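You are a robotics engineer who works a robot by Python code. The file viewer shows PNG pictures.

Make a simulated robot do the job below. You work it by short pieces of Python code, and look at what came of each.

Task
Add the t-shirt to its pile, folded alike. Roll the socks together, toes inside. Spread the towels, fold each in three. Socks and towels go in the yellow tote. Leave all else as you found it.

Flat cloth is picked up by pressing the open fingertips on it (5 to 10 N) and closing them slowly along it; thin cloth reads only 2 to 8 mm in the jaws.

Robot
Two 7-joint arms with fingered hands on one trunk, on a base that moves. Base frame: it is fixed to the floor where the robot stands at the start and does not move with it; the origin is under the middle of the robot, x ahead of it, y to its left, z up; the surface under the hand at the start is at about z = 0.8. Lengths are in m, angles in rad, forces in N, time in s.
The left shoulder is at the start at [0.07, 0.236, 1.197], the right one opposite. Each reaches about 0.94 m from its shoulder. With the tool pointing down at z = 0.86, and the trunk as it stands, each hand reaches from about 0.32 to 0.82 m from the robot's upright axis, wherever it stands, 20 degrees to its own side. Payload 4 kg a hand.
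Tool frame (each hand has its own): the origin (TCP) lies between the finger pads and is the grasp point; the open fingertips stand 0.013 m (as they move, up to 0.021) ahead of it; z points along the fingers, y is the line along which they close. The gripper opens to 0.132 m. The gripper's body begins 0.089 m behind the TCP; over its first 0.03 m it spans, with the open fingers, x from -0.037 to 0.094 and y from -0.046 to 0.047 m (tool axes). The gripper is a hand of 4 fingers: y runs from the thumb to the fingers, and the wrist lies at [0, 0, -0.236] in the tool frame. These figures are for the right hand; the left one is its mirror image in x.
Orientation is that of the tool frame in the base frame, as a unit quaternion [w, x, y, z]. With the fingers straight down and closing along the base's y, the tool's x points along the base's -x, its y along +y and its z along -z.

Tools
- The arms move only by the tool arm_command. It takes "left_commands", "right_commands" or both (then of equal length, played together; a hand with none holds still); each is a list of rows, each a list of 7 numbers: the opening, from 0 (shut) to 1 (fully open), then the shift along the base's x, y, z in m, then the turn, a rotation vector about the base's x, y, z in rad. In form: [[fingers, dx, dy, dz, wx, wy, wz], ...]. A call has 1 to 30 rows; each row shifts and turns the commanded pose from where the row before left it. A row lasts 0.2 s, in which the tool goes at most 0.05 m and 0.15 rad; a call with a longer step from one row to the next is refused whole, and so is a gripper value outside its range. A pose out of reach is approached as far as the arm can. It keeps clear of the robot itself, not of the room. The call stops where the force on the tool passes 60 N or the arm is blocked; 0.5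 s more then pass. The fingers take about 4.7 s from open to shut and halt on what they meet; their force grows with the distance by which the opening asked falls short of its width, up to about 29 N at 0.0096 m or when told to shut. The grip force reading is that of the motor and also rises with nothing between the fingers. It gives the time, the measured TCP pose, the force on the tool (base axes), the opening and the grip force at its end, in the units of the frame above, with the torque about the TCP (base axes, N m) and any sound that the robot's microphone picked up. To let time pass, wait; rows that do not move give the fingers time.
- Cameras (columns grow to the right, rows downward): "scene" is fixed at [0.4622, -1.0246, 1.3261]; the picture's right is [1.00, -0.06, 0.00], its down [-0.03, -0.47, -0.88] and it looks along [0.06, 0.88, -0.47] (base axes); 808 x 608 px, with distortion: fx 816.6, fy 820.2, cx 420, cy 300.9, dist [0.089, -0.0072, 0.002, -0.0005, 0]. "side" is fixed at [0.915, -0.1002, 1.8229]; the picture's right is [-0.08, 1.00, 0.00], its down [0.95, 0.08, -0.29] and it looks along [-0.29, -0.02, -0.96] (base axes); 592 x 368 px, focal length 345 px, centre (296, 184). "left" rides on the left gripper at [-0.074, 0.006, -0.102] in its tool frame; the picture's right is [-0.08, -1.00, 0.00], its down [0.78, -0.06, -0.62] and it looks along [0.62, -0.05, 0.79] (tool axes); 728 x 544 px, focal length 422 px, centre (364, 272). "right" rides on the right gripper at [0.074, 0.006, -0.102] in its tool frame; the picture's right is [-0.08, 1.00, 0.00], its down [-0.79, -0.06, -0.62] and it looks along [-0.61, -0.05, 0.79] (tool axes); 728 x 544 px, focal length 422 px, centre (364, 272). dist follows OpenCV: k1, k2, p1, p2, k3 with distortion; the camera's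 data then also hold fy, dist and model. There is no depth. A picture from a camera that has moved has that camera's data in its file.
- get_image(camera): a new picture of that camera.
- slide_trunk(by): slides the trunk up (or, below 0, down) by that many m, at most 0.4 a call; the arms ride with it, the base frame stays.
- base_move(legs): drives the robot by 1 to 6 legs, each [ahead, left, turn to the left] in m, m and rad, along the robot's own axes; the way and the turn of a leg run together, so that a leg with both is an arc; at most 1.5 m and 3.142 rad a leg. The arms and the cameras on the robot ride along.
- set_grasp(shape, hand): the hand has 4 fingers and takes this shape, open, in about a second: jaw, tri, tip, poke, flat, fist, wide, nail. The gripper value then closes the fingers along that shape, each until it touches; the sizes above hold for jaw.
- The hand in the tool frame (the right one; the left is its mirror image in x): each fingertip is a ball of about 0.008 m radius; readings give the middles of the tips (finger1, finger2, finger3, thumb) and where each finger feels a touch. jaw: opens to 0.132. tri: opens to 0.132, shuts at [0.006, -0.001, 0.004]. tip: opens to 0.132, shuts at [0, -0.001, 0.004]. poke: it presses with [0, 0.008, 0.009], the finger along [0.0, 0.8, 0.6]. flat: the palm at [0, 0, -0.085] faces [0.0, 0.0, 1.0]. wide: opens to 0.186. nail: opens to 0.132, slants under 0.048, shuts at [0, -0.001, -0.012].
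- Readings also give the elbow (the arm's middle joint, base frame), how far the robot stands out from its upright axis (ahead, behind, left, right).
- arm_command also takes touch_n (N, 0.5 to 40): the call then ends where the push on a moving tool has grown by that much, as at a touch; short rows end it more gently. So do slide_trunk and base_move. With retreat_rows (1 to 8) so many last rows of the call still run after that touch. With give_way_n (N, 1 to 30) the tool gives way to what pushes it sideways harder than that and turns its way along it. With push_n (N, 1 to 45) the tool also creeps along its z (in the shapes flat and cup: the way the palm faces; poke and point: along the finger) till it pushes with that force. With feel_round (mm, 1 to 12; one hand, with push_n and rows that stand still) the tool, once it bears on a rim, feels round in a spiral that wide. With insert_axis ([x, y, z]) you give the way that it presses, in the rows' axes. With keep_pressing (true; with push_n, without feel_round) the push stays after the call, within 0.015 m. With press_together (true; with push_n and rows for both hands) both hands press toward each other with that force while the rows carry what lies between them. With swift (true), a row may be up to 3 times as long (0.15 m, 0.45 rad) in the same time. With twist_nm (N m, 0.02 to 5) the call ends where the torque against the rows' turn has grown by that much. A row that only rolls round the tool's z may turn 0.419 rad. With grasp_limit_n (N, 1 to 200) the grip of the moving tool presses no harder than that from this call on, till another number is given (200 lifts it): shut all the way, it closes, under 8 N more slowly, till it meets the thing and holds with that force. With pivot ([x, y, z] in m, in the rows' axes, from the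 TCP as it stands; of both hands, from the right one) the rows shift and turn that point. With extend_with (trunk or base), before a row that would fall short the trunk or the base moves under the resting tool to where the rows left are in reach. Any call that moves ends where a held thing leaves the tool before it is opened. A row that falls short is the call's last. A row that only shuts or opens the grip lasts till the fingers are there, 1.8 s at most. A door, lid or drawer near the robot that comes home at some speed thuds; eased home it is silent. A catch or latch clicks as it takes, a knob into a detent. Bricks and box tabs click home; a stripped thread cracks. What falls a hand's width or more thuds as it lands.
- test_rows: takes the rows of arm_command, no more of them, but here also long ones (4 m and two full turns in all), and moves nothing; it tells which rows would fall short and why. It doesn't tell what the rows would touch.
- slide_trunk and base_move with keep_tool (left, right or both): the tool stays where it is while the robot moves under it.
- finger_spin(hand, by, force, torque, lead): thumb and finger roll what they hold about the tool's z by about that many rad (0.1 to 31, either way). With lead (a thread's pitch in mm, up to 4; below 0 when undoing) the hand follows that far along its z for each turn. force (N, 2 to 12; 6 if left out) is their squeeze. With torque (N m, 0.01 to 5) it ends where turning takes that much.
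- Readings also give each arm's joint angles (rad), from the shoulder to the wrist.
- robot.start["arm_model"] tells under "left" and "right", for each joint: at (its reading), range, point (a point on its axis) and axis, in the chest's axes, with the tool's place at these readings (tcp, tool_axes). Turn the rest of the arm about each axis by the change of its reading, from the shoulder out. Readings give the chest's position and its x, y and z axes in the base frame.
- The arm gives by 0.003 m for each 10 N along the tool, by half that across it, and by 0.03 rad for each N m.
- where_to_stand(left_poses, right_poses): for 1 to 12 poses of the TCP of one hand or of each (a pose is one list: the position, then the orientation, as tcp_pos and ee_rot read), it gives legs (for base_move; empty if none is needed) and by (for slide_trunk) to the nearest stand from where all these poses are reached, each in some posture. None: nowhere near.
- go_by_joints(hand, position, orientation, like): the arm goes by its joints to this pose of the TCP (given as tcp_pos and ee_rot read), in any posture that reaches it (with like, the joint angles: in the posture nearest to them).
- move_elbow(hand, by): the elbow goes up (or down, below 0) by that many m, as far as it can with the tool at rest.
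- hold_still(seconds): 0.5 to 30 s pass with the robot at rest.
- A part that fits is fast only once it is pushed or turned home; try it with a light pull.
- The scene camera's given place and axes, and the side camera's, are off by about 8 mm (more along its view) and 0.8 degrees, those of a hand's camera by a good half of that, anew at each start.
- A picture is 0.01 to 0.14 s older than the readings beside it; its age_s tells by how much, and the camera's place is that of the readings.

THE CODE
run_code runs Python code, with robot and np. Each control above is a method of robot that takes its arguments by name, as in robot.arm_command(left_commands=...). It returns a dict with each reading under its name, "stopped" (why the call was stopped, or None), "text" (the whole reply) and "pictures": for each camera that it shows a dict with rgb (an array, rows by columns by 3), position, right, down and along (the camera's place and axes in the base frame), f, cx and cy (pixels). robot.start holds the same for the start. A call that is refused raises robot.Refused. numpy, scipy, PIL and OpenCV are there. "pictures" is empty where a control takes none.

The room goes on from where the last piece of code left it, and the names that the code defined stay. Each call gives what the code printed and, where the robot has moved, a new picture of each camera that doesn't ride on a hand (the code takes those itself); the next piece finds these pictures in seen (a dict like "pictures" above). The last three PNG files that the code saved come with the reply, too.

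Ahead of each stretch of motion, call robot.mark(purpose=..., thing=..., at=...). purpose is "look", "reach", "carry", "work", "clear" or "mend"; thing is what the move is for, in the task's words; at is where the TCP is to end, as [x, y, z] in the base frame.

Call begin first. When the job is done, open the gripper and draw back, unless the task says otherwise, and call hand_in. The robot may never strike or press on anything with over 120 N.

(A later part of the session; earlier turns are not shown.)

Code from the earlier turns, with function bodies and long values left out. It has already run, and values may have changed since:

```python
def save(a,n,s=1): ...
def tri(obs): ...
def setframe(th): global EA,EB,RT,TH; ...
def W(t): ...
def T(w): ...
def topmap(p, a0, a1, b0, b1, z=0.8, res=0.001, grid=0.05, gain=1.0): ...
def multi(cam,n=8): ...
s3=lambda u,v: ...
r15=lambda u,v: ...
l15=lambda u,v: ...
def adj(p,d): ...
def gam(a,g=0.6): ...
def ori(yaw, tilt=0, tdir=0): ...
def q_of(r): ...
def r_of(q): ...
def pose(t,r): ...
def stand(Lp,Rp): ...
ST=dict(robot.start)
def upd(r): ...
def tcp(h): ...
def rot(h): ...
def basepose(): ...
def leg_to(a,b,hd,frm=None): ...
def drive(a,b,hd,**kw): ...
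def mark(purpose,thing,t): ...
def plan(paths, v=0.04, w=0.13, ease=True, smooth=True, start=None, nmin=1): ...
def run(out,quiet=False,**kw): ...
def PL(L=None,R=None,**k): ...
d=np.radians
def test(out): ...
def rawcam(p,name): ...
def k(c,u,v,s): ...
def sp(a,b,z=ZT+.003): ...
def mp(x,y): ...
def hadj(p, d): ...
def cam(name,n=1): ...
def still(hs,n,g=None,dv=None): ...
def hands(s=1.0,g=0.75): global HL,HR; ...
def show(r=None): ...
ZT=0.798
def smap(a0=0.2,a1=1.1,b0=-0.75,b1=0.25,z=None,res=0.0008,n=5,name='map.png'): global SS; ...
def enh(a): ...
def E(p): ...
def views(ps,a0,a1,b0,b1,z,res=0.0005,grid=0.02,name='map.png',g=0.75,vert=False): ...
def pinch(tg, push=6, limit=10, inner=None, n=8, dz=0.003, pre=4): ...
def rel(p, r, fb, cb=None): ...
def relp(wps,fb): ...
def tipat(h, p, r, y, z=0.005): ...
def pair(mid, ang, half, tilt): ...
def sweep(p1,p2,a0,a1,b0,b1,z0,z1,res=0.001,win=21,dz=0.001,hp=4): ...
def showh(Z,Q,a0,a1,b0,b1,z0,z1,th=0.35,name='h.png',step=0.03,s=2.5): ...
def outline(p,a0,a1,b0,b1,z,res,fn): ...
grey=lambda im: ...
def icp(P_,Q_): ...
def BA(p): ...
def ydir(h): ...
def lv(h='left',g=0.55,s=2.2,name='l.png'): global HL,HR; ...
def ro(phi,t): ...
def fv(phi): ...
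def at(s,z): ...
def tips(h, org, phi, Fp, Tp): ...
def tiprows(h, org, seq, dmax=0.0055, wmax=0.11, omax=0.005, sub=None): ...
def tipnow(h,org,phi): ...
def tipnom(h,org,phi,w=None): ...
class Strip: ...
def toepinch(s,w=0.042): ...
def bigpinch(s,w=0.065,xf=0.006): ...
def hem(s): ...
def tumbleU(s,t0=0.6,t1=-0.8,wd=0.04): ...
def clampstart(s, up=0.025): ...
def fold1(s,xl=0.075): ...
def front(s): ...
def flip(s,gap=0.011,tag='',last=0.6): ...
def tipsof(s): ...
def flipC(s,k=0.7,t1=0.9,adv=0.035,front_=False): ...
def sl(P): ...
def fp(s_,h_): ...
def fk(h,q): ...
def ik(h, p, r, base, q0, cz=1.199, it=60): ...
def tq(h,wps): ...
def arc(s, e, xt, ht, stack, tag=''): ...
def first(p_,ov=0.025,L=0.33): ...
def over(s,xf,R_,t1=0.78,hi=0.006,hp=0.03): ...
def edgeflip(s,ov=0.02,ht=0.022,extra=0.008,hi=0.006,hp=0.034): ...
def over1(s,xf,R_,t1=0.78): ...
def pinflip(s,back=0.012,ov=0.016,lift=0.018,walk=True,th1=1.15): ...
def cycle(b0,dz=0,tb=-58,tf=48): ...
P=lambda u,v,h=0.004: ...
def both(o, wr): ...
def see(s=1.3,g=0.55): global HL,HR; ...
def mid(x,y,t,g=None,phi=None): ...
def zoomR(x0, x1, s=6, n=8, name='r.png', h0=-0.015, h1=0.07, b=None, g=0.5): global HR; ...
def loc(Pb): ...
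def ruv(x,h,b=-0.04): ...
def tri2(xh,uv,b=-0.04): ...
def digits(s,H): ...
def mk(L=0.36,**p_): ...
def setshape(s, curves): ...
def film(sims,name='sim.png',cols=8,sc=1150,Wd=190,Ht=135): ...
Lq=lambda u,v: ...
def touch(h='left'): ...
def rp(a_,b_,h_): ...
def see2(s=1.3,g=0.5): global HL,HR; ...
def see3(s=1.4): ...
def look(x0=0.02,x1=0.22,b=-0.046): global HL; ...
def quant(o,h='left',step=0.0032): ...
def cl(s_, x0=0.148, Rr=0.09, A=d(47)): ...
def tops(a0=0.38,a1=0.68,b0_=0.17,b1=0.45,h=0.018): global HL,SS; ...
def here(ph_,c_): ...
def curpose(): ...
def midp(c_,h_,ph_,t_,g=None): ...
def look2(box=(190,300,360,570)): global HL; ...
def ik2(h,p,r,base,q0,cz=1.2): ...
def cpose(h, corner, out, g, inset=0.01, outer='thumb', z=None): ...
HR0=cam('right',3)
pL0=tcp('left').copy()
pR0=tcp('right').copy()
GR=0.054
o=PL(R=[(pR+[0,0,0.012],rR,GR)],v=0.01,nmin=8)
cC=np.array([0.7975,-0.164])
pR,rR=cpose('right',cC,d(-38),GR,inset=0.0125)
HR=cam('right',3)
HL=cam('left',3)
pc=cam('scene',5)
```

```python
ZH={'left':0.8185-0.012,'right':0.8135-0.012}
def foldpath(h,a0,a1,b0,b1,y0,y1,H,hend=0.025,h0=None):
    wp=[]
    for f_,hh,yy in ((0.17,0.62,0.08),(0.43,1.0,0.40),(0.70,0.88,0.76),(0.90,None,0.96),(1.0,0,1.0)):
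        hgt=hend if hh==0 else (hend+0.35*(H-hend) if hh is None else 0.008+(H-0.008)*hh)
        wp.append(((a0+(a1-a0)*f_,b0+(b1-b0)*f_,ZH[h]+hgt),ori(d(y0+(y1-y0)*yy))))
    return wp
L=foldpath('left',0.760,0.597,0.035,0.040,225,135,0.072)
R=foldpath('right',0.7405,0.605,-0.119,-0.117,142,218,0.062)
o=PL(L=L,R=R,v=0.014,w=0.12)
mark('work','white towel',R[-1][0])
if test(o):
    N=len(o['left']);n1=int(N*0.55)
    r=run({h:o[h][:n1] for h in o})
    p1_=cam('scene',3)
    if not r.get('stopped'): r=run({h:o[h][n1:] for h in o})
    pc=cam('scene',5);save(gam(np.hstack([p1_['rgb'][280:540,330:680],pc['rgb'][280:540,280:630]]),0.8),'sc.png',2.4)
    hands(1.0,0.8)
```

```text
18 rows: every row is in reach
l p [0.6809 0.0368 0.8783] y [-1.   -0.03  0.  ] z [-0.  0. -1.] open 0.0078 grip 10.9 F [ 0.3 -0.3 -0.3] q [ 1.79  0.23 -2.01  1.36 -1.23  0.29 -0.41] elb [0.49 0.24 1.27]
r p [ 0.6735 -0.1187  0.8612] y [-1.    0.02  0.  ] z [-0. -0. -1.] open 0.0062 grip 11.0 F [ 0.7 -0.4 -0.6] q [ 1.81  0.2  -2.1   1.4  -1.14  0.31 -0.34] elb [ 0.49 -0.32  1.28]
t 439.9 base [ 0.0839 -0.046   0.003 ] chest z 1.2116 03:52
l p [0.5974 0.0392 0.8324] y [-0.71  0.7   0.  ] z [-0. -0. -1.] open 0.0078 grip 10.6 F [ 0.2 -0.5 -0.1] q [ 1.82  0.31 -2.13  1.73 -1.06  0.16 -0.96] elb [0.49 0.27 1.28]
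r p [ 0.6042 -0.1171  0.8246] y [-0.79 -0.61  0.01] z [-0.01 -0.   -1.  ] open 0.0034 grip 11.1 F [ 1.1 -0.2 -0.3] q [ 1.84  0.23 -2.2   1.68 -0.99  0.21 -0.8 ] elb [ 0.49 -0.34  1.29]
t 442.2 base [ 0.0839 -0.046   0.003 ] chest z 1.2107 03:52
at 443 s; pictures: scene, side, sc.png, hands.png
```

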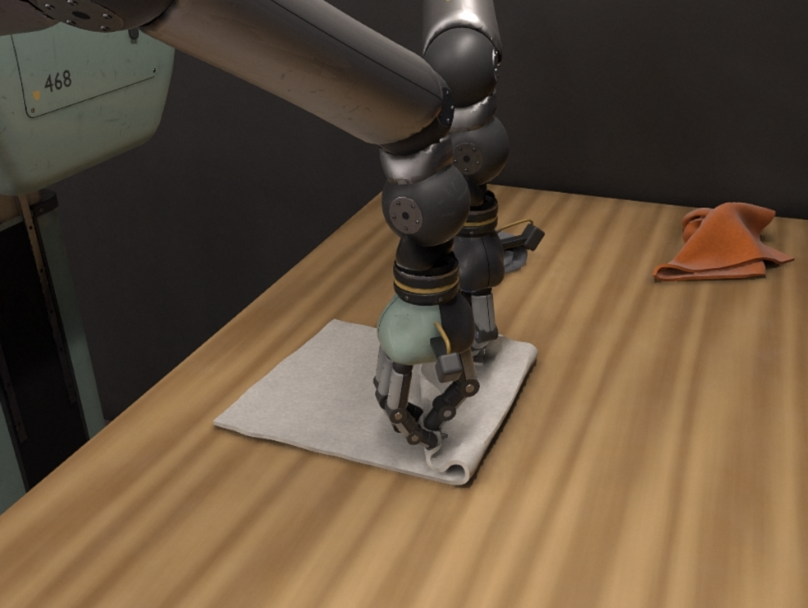

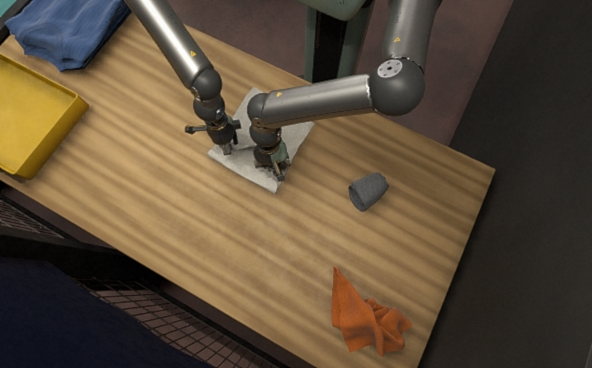

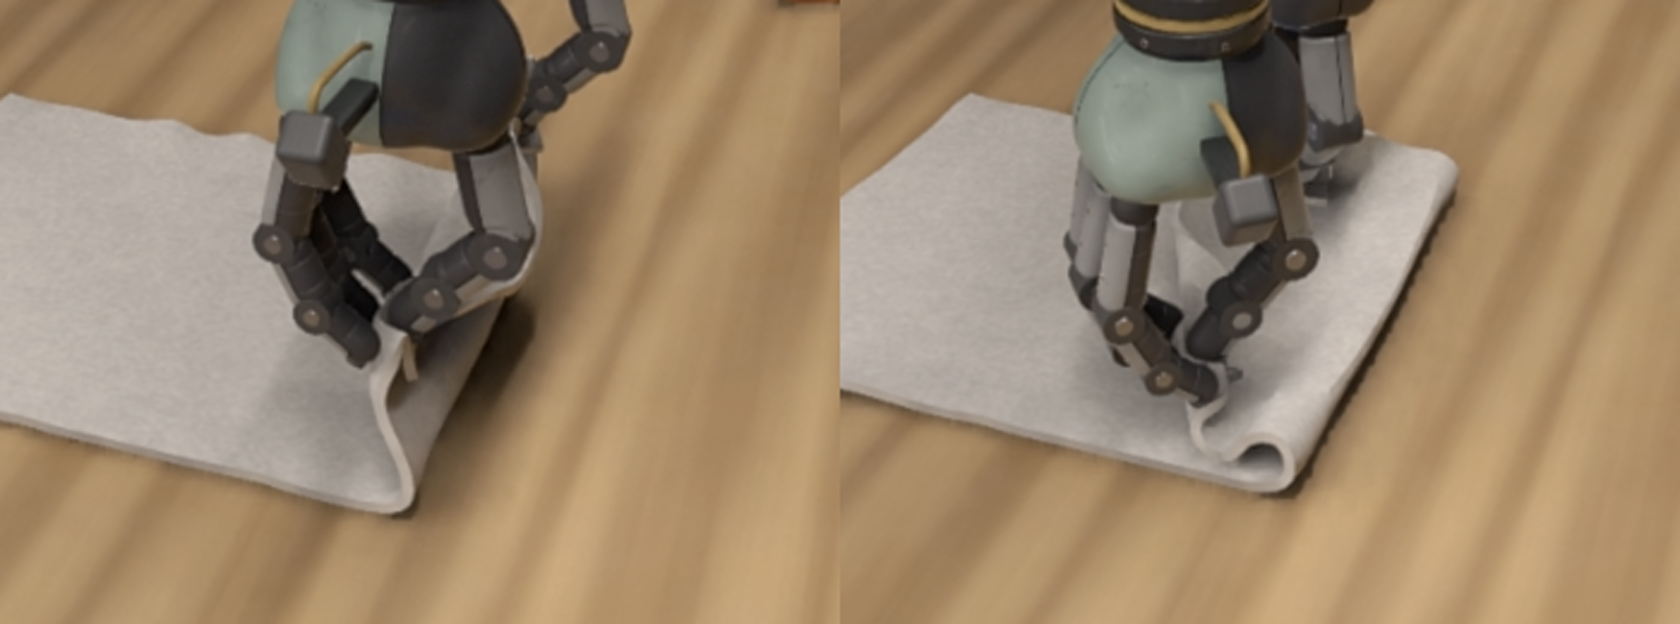

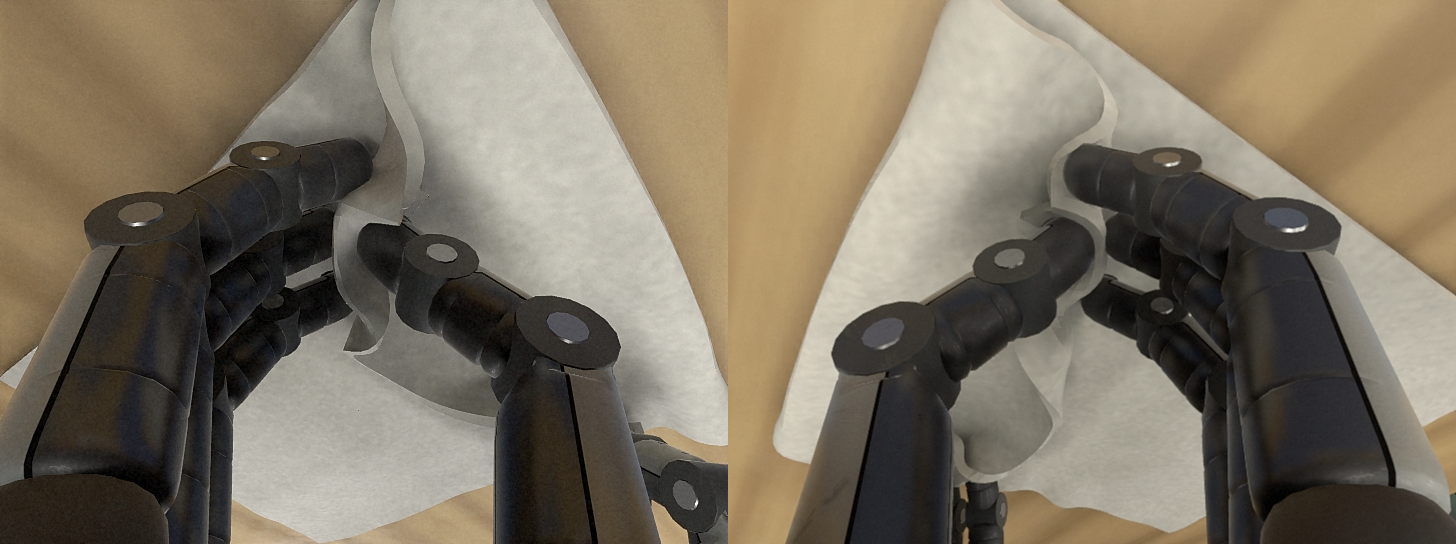

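```python
def release(hs,g=0.055,out=0.024,up=0.03,sign=1):
    paths={}
    for h in hs:
        y=RT.T@rot(h).as_matrix()[:,1];y[2]=0;y/=np.linalg.norm(y);y*=sign;p_=tcp(h)
        paths[h]=(p_,y)
    n=7;o={}
    for h,(p_,y) in paths.items():
        rows=[];g0=max(ST[h+'_opening'],0.008)
        for i in range(n):
            k_=(i+1)/n;dz=up*(k_**2-(i/n)**2)
            rows.append([float((g0+(g-g0)*k_)/0.132)]+[float(v) for v in W(y*out/n+np.array([0,0,dz]))]+[0.,0.,0.])
        o[h]=rows
    return o
o=release(['left','right'],g=0.055,out=0.026,up=0.035)
mark('clear','white towel',tcp('right')+[-0.02,-0.016,0.035])
run(o)
pc=cam('scene',5);SS=cam('side',5);save(gam(pc['rgb'][280:540,200:630],0.8),'sc.png',3)
views([pc,SS],0.36,0.72,-0.24,0.12,ZT+0.006,res=0.0006,grid=0.04,g=0.9,name='m2.png')
hands(1.0,0.8)
```

```text
l p [0.5792 0.0578 0.8673] y [-0.71  0.7   0.  ] z [-0. -0. -1.] open 0.0434 grip 0.0 F [ 0.1 -0.5  0. ] q [ 1.89  0.39 -2.1   1.85 -1.11  0.18 -0.93] elb [0.47 0.3  1.3 ]
r p [ 0.5846 -0.1337  0.8599] y [-0.79 -0.61  0.01] z [-0.01 -0.   -1.  ] open 0.0400 grip 0.1 F [ 0.5  0.2 -0.3] q [ 1.92  0.31 -2.17  1.81 -1.03  0.22 -0.77] elb [ 0.48 -0.36  1.31]
t 444.4 base [ 0.0839 -0.0461  0.003 ] chest z 1.2107 03:52
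at 445 s; pictures: scene, side, sc.png, m2.png, hands.png
```

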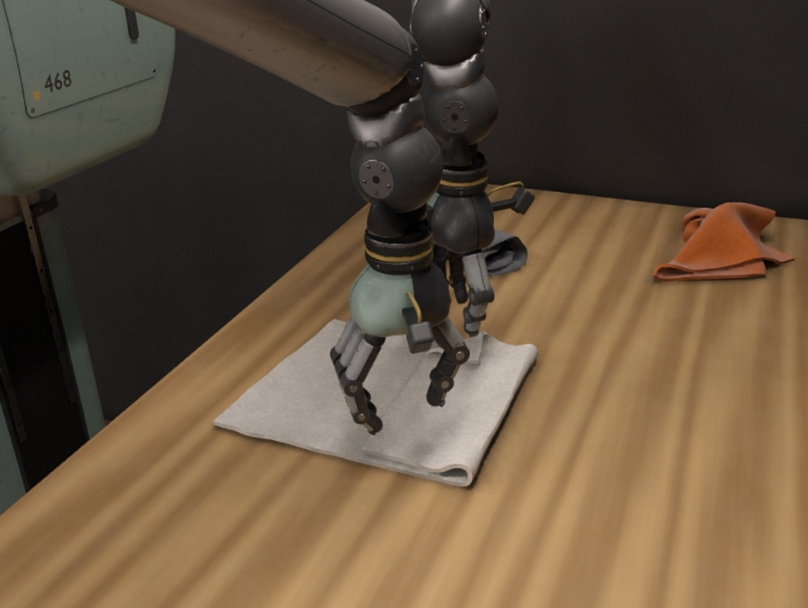

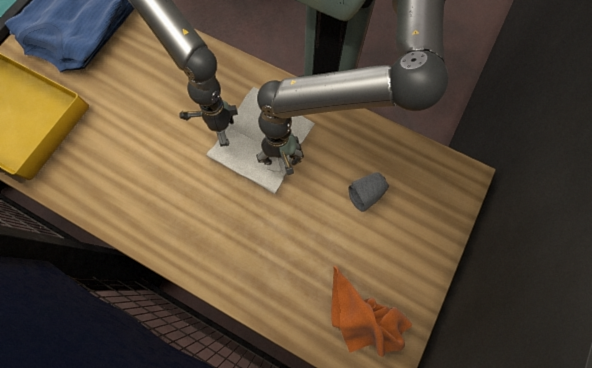

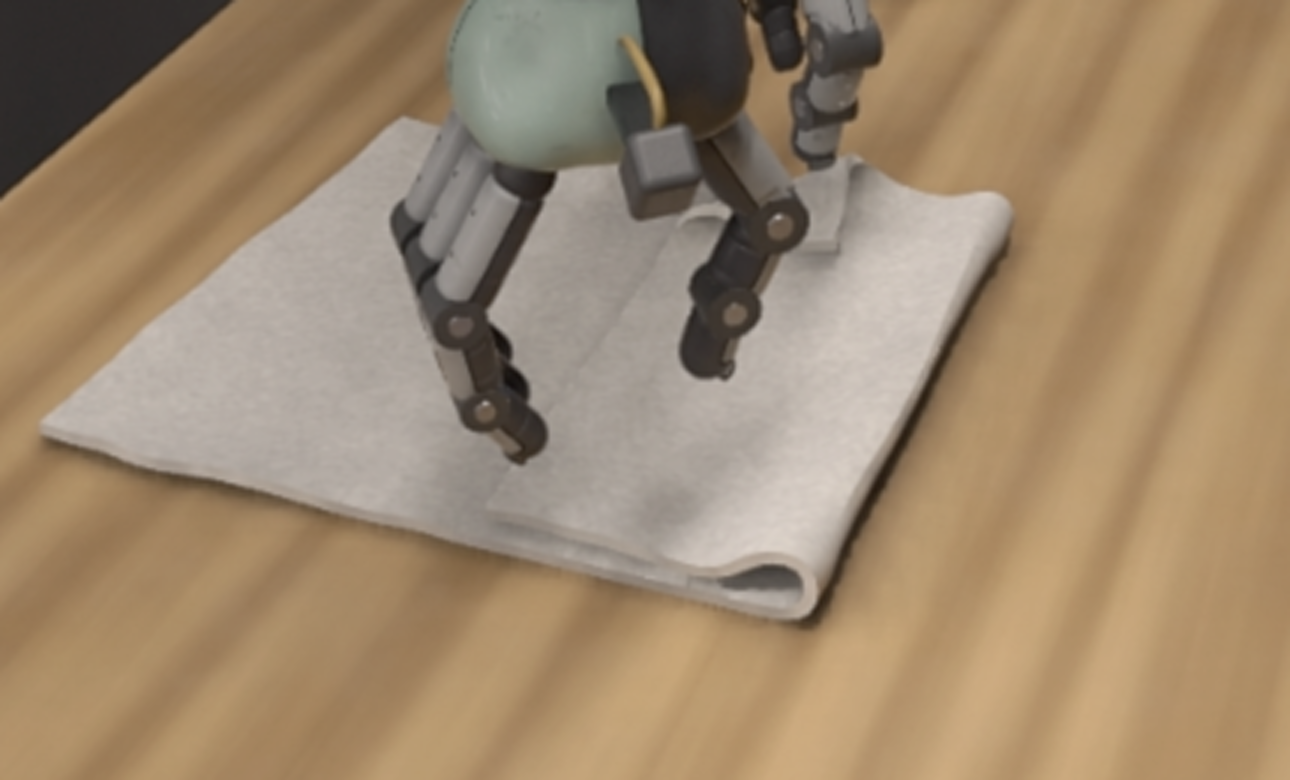

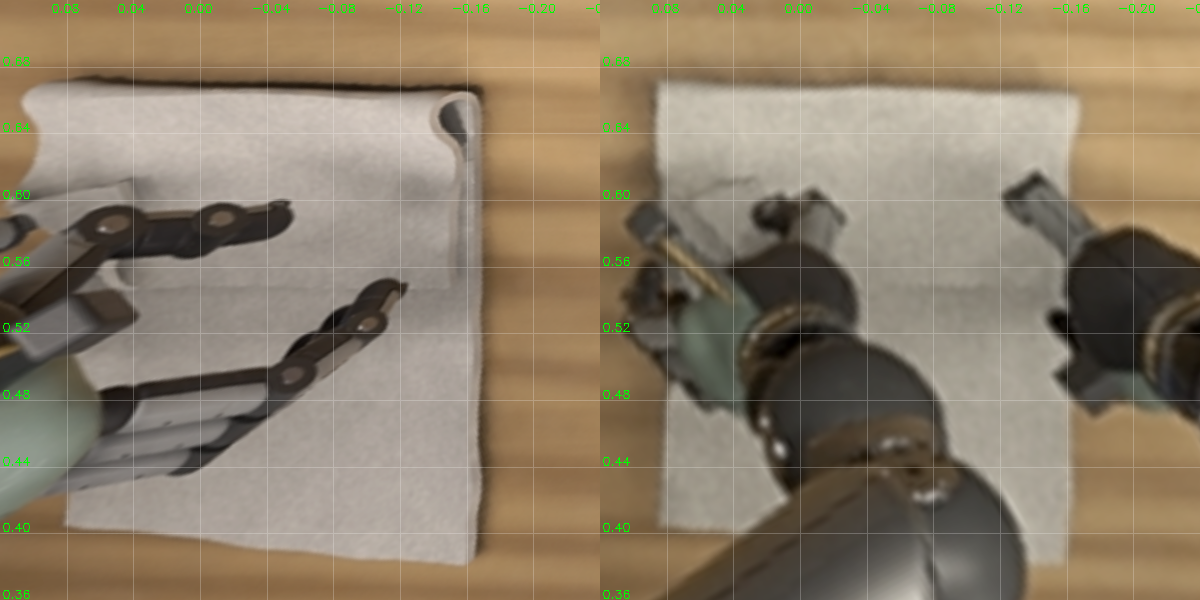

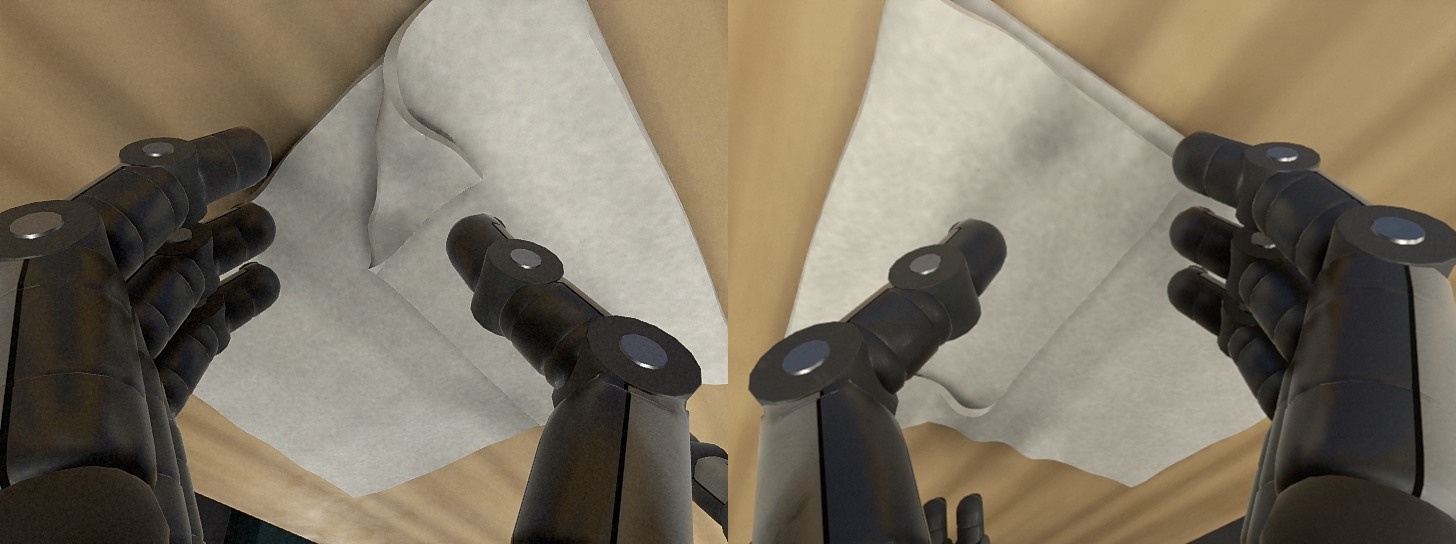

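```python
HL=cam('left',4)
u1=tri([(HL,481,178),(pc,200+838/3,280+245/3)]);print(T(u1[0]),u1[1])
views([HL],0.51,0.68,-0.03,0.13,ZT+0.013,res=0.0002,grid=0.01,g=0.8)
print(ST['left_opening'],tcp('left'))
```

```text
[0.6155 0.0294 0.8153] [array([ 2.5, -2.7]), array([-1.1, -0.3])]
0.0434 [0.5792 0.0578 0.8673]
at 445 s; pictures: map.png
```

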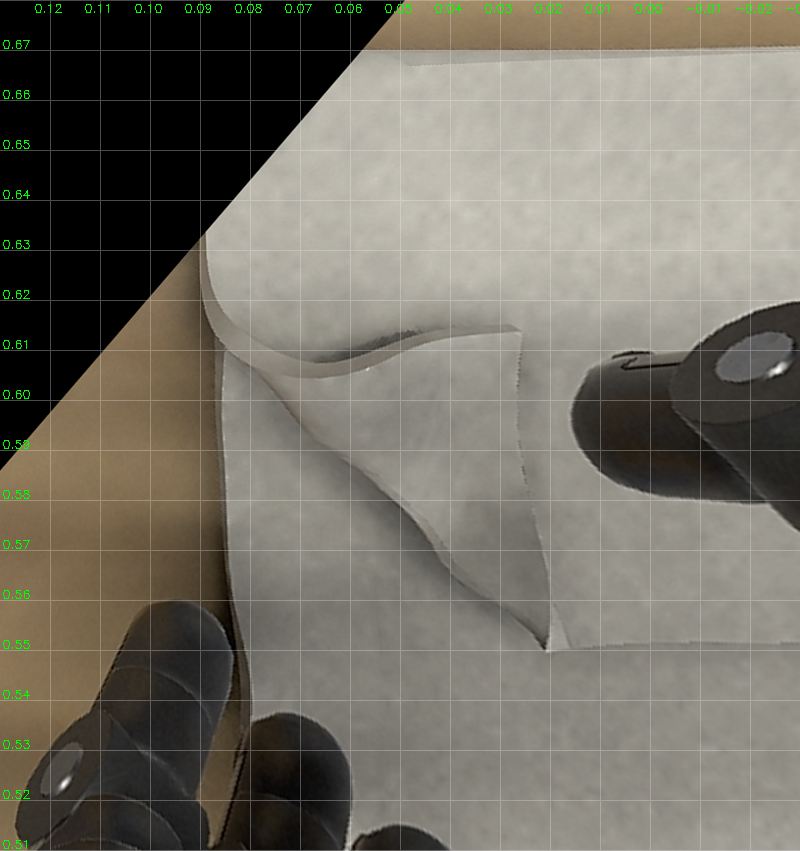

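```python
GB=0.066;rb=ro(d(-43),d(14))
def thumbat(h,p_,r_,g): return tipat(h,[p_[0],p_[1],ZT+p_[2]],r_,-(g/2+0.010),0.0045)
cA=np.array([0.380,-0.160]);cB=np.array([0.403,0.083])
pA,rA=cpose('right',cA,d(218),0.054,inset=0.0125,outer='fingers')
L=[(thumbat('left',(0.628,0.014,0.045),rb,GB),rb,GB),(thumbat('left',(0.628,0.014,0.0205),rb,GB),rb,GB),(thumbat('left',(0.60,0.04,0.020),rb,GB),rb,GB),(thumbat('left',(0.552,0.085,0.021),rb,GB),rb,GB)]
p_=tcp('right');e_=pA+[0,0,0.045]
R=[(p_+(e_-p_)*k_+[0,0,0.01*np.sin(np.pi*k_)],rA,0.054) for k_ in (0.2,0.4,0.65,1.0)]
o=PL(L=L,R=R,v=0.011,w=0.1,smooth=False)
mark('mend','white towel',L[-1][0])
if test(o): run(o)
pc=cam('scene',5);SS=cam('side',5);save(gam(pc['rgb'][280:540,200:630],0.8),'sc.png',3)
hands(1.0,0.8)
```

```text
17 rows: every row is in reach
l p [0.5215 0.1127 0.8395] y [-0.71  0.67  0.24] z [-0.17  0.17 -0.97] open 0.0658 grip 0.0 F [ 0.3  0.3 -0.5] q [ 1.86  0.36 -2.18  1.88 -1.21  0.26 -0.9 ] elb [0.48 0.29 1.29]
r p [ 0.4171 -0.1303  0.8596] y [-0.79 -0.62  0.  ] z [-0.  0. -1.] open 0.0538 grip 0.1 F [ 0.4 -0.2 -0.4] q [ 1.93  0.33 -2.1   2.36 -1.05 -0.03 -0.3 ] elb [ 0.48 -0.37  1.32]
t 448.4 base [ 0.0839 -0.046   0.003 ] chest z 1.2112 03:54
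at 448 s; pictures: scene, side, sc.png, hands.png
```

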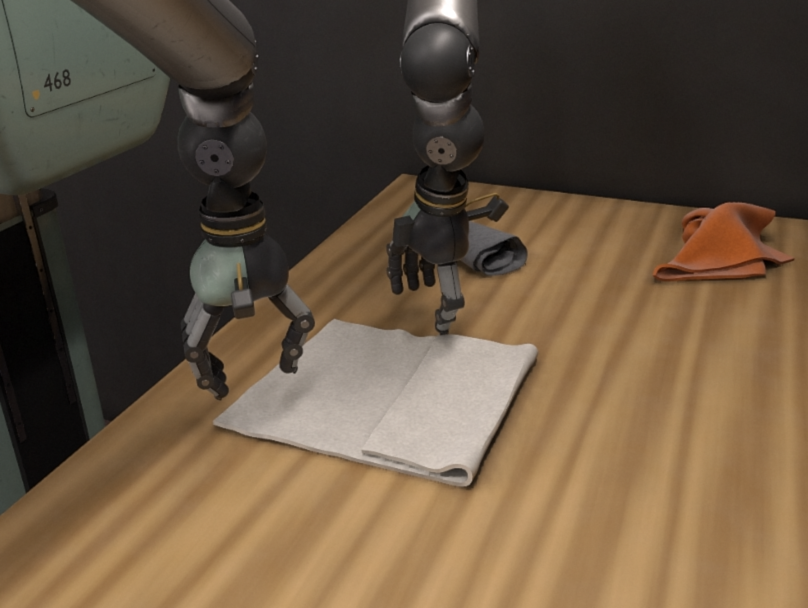

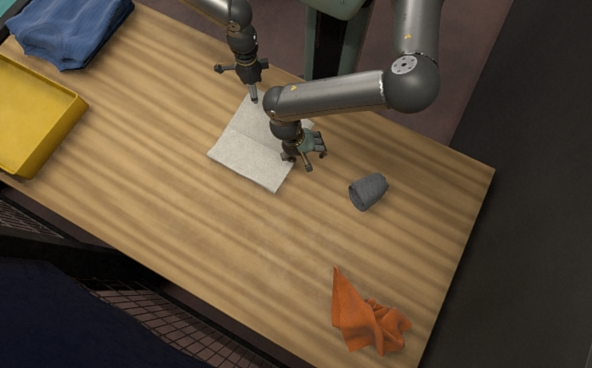

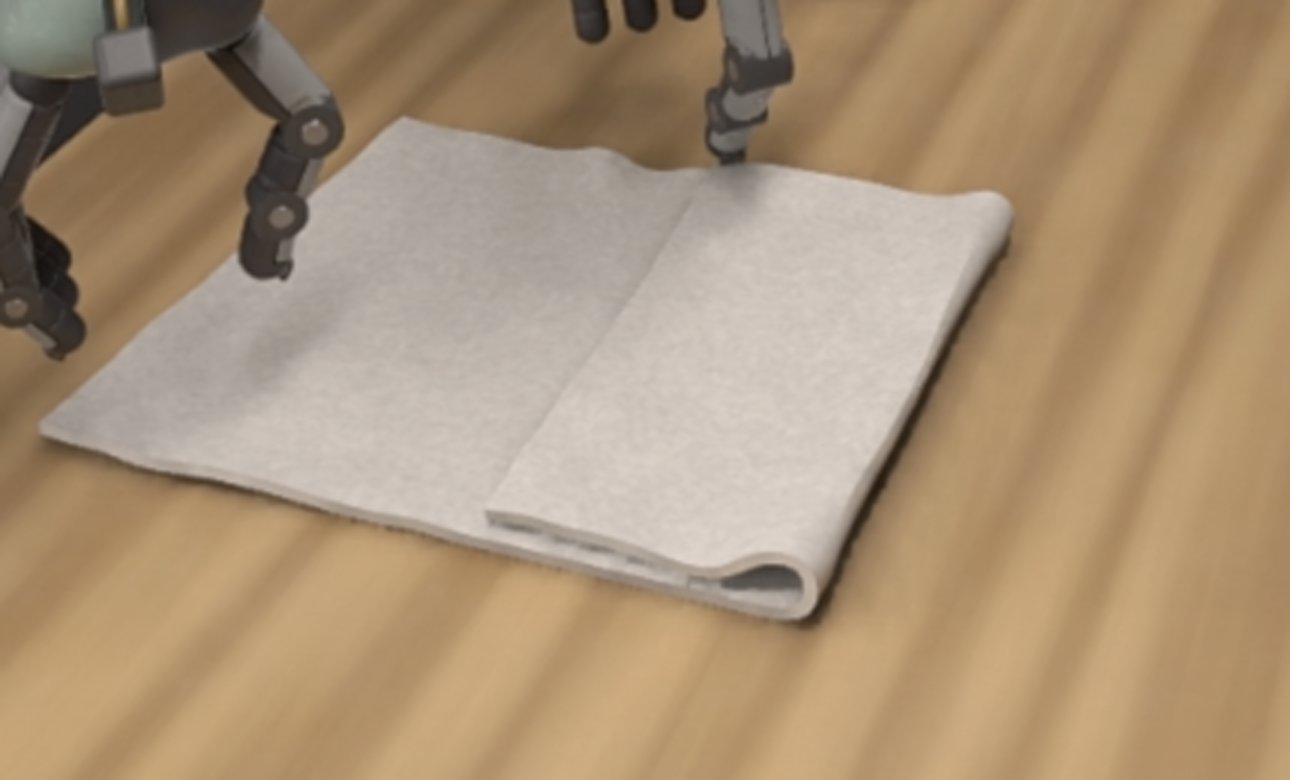

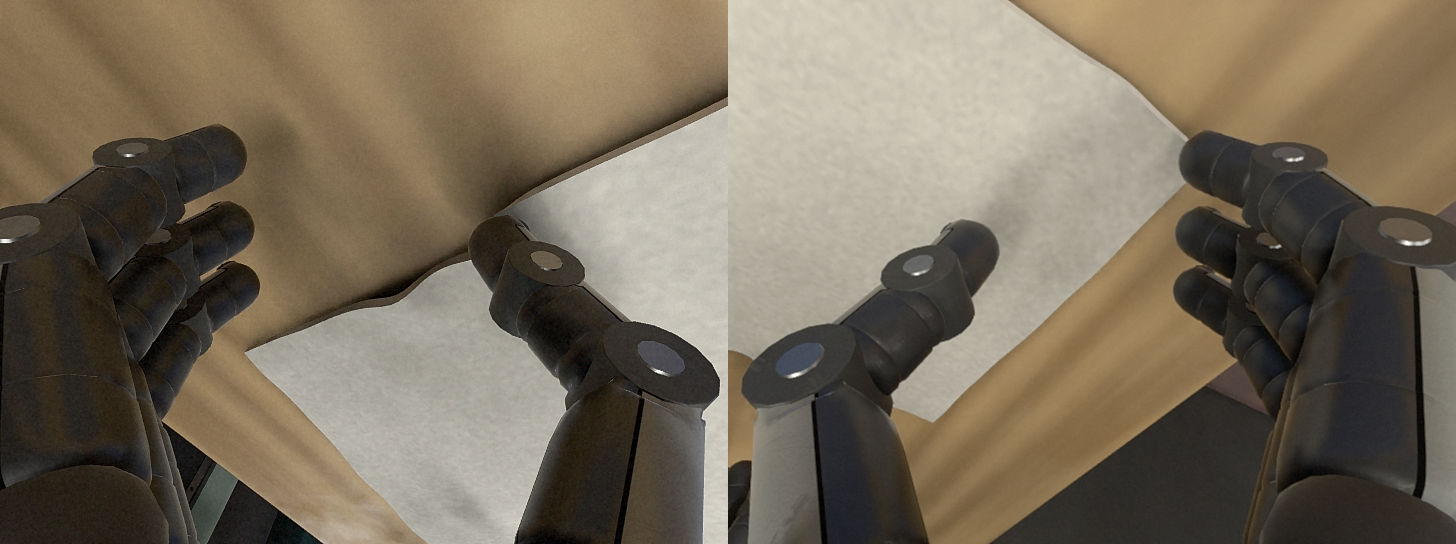

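```python
G=0.054
pB,rB=cpose('left',cB,d(142),G,inset=0.0125,outer='fingers')
L=[(tcp('left')+[-0.015,0.0,0.018],None,G),(pB+[0,0,0.045],rB,G)]
o=PL(L=L,v=0.028)
mark('reach','white towel',pB)
if test(o): run(o)
HR=cam('right',4);HL=cam('left',4);pc=cam('scene',5);SS=cam('side',5)
views([pc,SS],0.36,0.72,-0.24,0.12,ZT+0.006,res=0.0006,grid=0.02,g=0.9,name='m2.png')
save(np.hstack([gam(topmap(HL,0.36,0.48,0.0,0.12,z=ZT+0.004,res=0.0002,grid=0.01),0.8),gam(topmap(HR,0.35,0.47,-0.20,-0.08,z=ZT+0.004,res=0.0002,grid=0.01),0.8)]),'map.png')
```

```text
6 rows: every row is in reach
l p [0.441  0.0537 0.8653] y [-0.79  0.61  0.  ] z [-0. -0. -1.] open 0.0530 grip 0.1 F [ 0.1 -0.2 -0.3] q [ 1.89  0.43 -2.04  2.31 -1.13  0.   -0.42] elb [0.47 0.31 1.3 ]
r p [ 0.4173 -0.1306  0.8596] y [-0.79 -0.62  0.  ] z [-0.  0. -1.] open 0.0538 grip 0.1 F [ 0.8  0.1 -0.4] q [ 1.93  0.33 -2.09  2.36 -1.05 -0.02 -0.3 ] elb [ 0.48 -0.37  1.32]
t 450.1 base [ 0.0839 -0.046   0.003 ] chest z 1.2106 03:54
at 450 s; pictures: scene, side, m2.png, map.png
```

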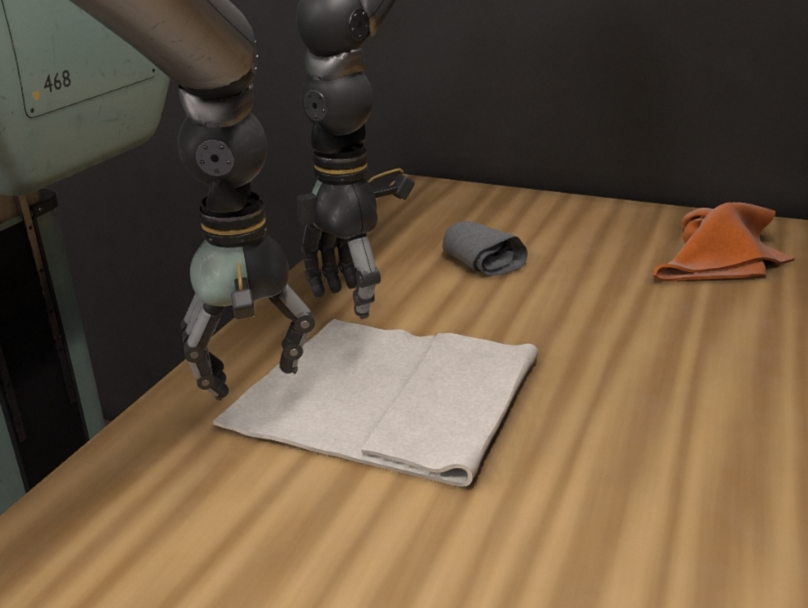

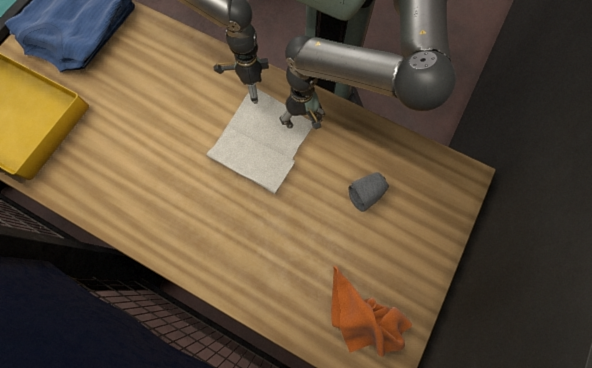

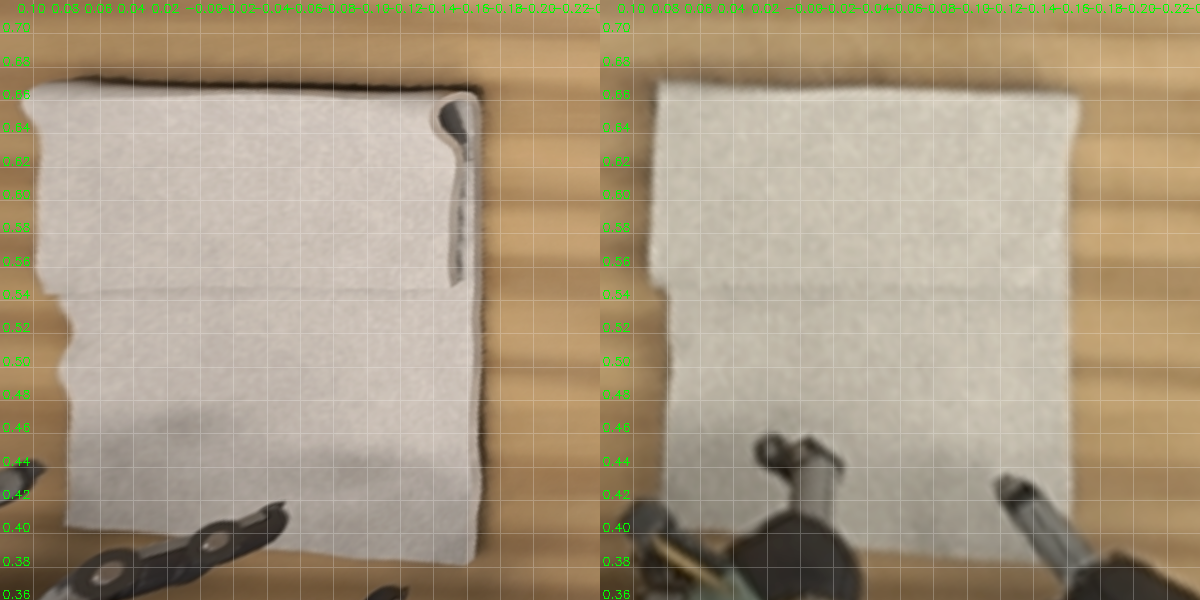

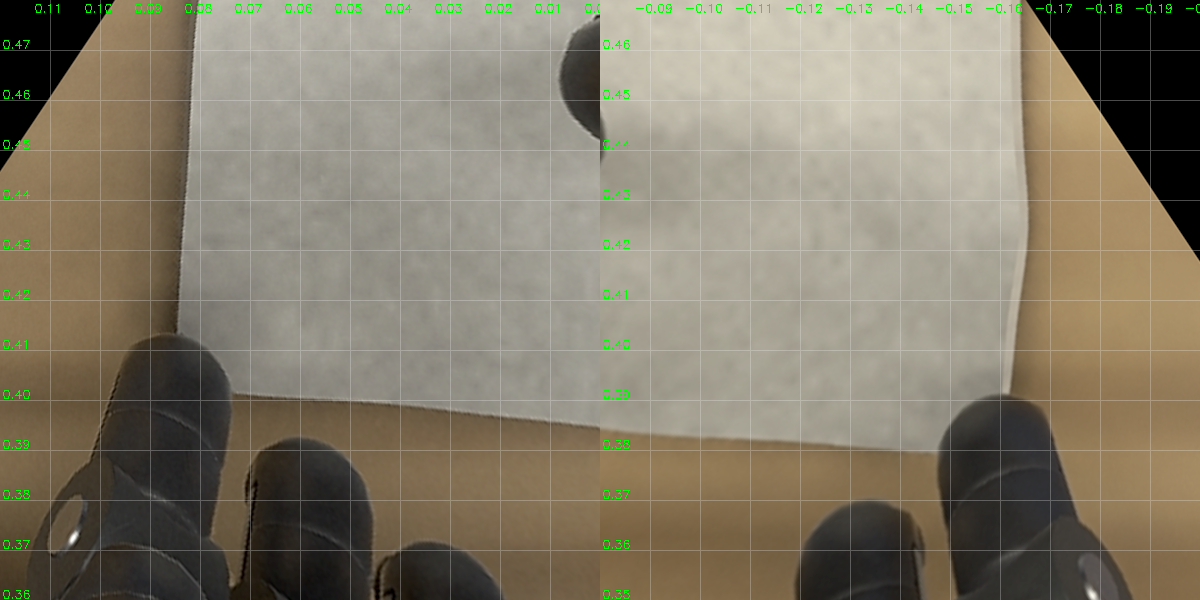

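```python
cB=np.array([0.402,0.085]);cA=np.array([0.379,-0.160])
pB,rB=cpose('left',cB,d(141),G,inset=0.0125,outer='fingers');pA,rA=cpose('right',cA,d(221),G,inset=0.0125,outer='fingers')
mark('reach','white towel',pA)
r=pinch({'left':(pB[0],pB[1],0.8195,rB),'right':(pA[0],pA[1],0.8135,rA)},push=5.5,limit=11,inner={'left':-1,'right':-1},n=9,pre=3)
HR=cam('right',3);HL=cam('left',3)
save(gam(np.hstack([HL['rgb'][40:460,180:560],HR['rgb'][40:460,180:560]]),0.7),'hands.png',1.8)
pc=cam('scene',5);save(gam(pc['rgb'][280:500,170:480],0.8),'sc.png',4)
```

```text
l p [0.4388 0.0556 0.8188] y [-0.78  0.63 -0.  ] z [ 0.  0. -1.] open 0.0530 grip 0.1 F [0.4 0.4 3.6] q [ 1.78  0.4  -2.11  2.26 -1.1  -0.13 -0.47] elb [0.48 0.3  1.27]
r p [ 0.4148 -0.129   0.8131] y [-0.75 -0.66 -0.  ] z [ 0.  0. -1.] open 0.0538 grip 0.0 F [ 0.1 -0.5  4.4] q [ 1.83  0.28 -2.18  2.3  -1.   -0.15 -0.39] elb [ 0.49 -0.35  1.28]
t 452.1 base [ 0.0839 -0.046   0.003 ] chest z 1.2116 03:54
l p [0.4551 0.0415 0.8167] y [-0.78  0.63  0.  ] z [-0.  0. -1.] open 0.0143 grip 11.0 F [-1.3  1.   6.4] q [ 1.77  0.36 -2.09  2.18 -1.1  -0.09 -0.5 ] elb [0.48 0.29 1.26]
r p [ 0.4319 -0.1147  0.8107] y [-0.75 -0.66 -0.  ] z [ 0.  0. -1.] open 0.0148 grip 10.7 F [-0.4 -1.3  5.6] q [ 1.82  0.25 -2.16  2.22 -1.   -0.11 -0.42] elb [ 0.49 -0.34  1.28]
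t 454.4 base [ 0.0839 -0.0461  0.003 ] chest z 1.2113 03:54
[[-0.0233, 0.0115, 0.0039], [-0.0005, 0.0146, 0.0035], [0.0225, 0.0117, 0.0045], [0.0012, -0.0083, 0.0002]]
[[0.0229, 0.0119, 0.0042], [-0.0003, 0.0145, 0.0028], [-0.0228, 0.0122, 0.0044], [0.0003, -0.0082, 0.0001]]
at 455 s; pictures: scene, side, hands.png, sc.png
```

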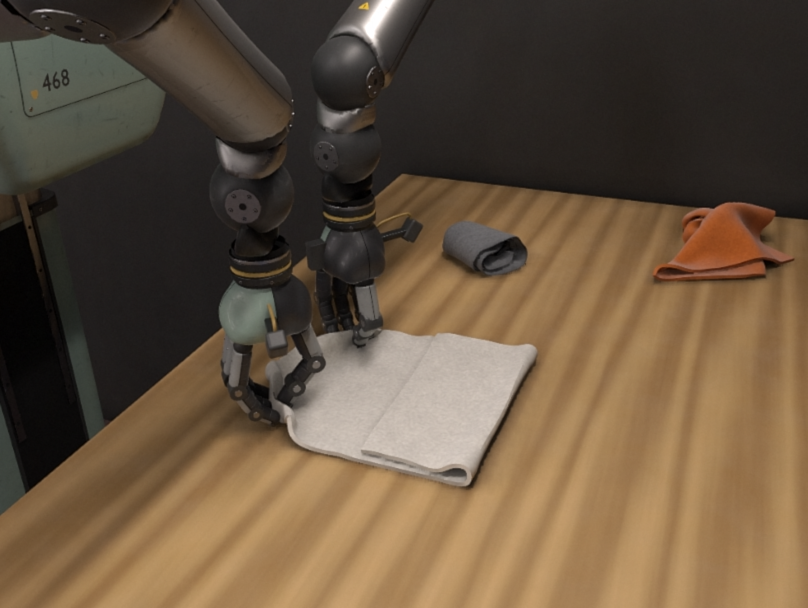

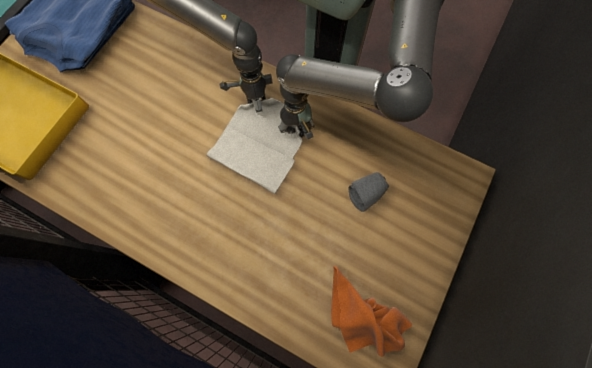

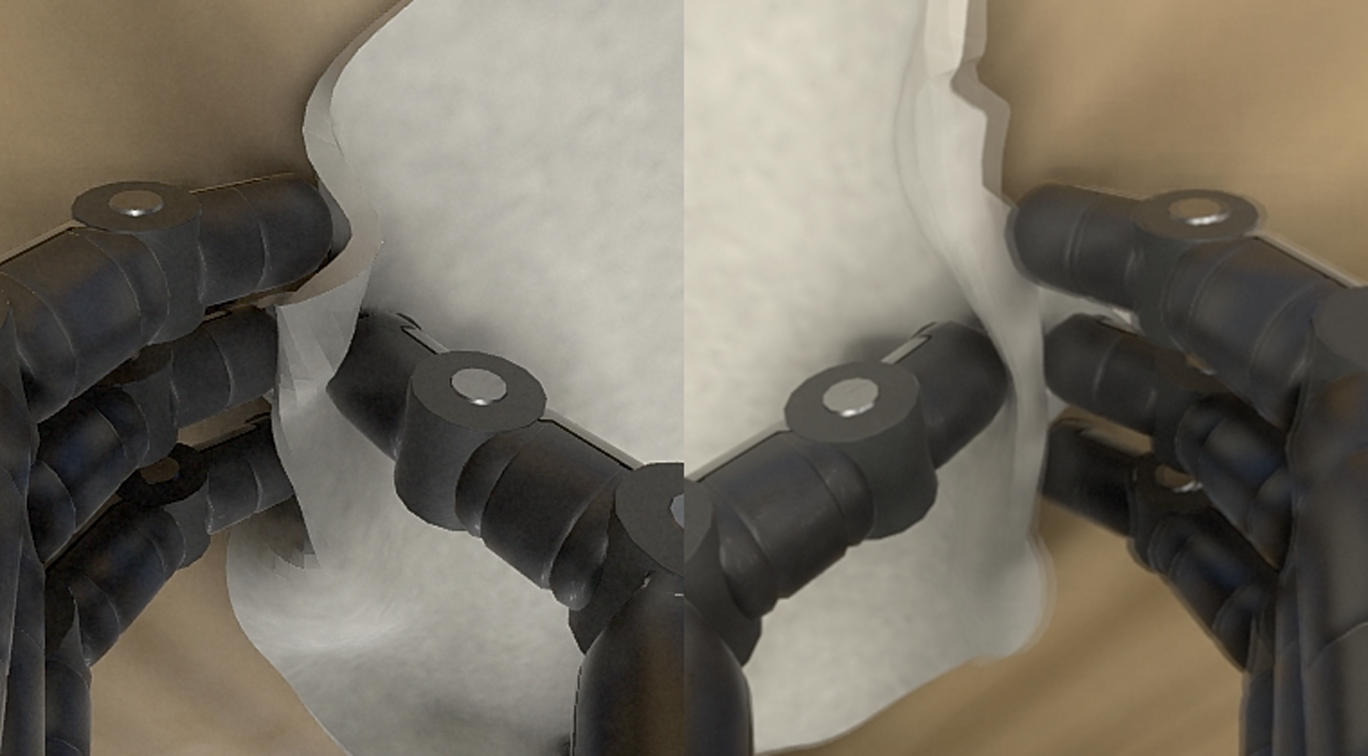

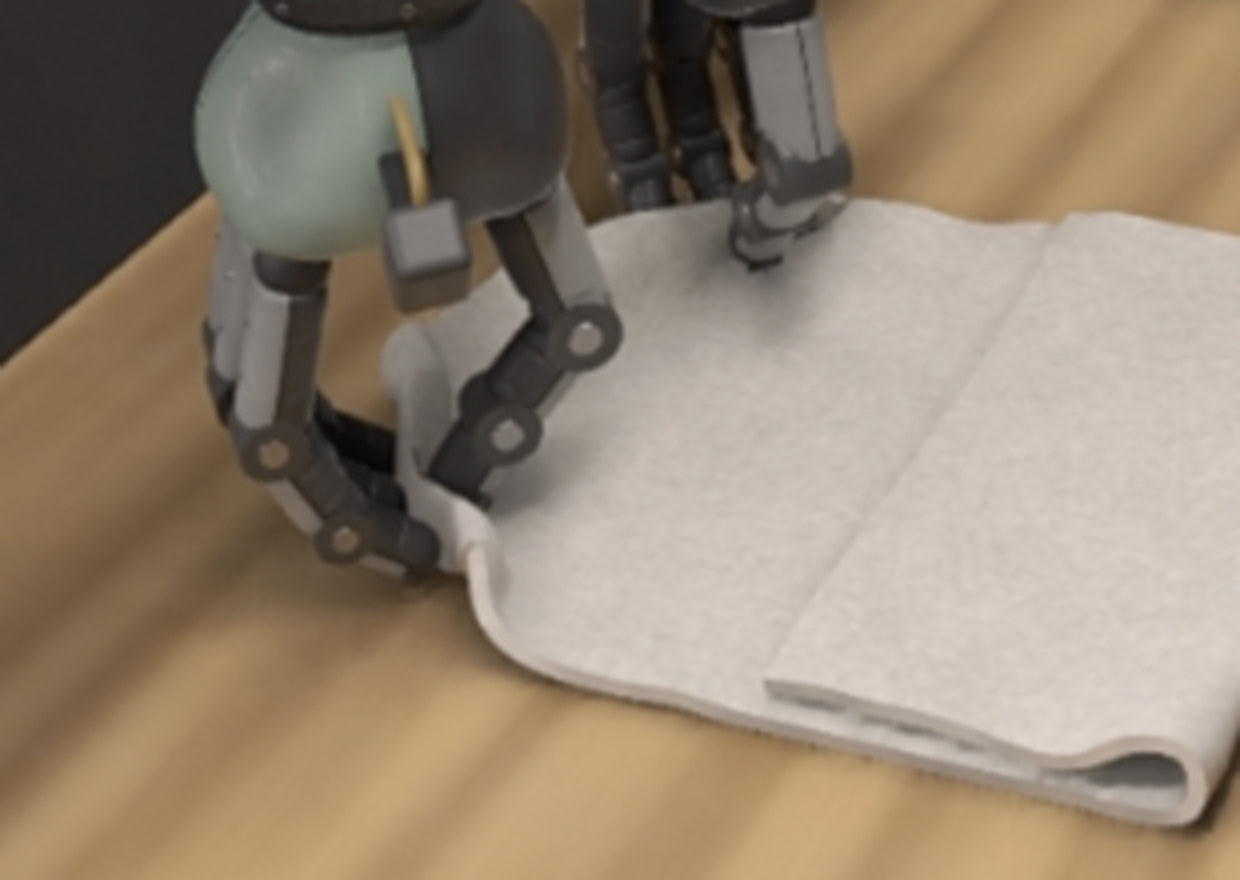

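```python
ZH={'left':0.819-0.012,'right':0.8132-0.012}
L=foldpath('left',0.455,0.606,0.0415,0.043,141,219,0.068,hend=0.031)
R=foldpath('right',0.432,0.604,-0.1147,-0.116,221,139,0.076,hend=0.031)
o=PL(L=L,R=R,v=0.014,w=0.12)
mark('work','white towel',R[-1][0])
if test(o):
    r=run(o)
    p1_=cam('scene',3)
    if not r.get('stopped'):
        o=release(['left','right'],g=0.055,out=0.024,up=0.035,sign=-1)
        mark('clear','white towel',tcp('right')+[0.02,-0.016,0.035])
        run(o)
    pc=cam('scene',5);save(gam(np.hstack([p1_['rgb'][280:540,280:630],pc['rgb'][280:540,280:630]]),0.8),'sc.png',2.4)
    hands(1.0,0.8)
```

```text
18 rows: every row is in reach
l p [0.6069 0.0424 0.8358] y [-0.78 -0.62 -0.  ] z [ 0.  0. -1.] open 0.0055 grip 11.4 F [-0.6 -1.9  0.6] q [ 1.72  0.35 -1.98  1.68 -1.21  0.1   0.42] elb [0.49 0.28 1.25]
r p [ 0.6038 -0.1153  0.8295] y [-0.76  0.65 -0.  ] z [-0.   -0.01 -1.  ] open 0.0075 grip 10.9 F [0.4 1.1 0. ] q [ 1.76  0.28 -2.05  1.66 -1.13  0.14  0.51] elb [ 0.49 -0.35  1.26]
t 459.2 base [ 0.0839 -0.046   0.003 ] chest z 1.2115 03:55
l p [0.6255 0.058  0.8704] y [-0.78 -0.62 -0.01] z [ 0.    0.01 -1.  ] open 0.0416 grip 0.0 F [ 0.1 -0.2 -0.2] q [ 1.78  0.38 -1.96  1.65 -1.25  0.16  0.36] elb [0.48 0.29 1.27]
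r p [ 0.6228 -0.1314  0.8649] y [-0.75  0.66 -0.  ] z [-0.   -0.01 -1.  ] open 0.0429 grip 0.0 F [ 0.5 -0.3 -0.7] q [ 1.83  0.31 -2.05  1.64 -1.16  0.22  0.47] elb [ 0.49 -0.36  1.28]
t 461.1 base [ 0.0839 -0.046   0.003 ] chest z 1.2121 03:55
at 461 s; pictures: scene, side, sc.png, hands.png
```

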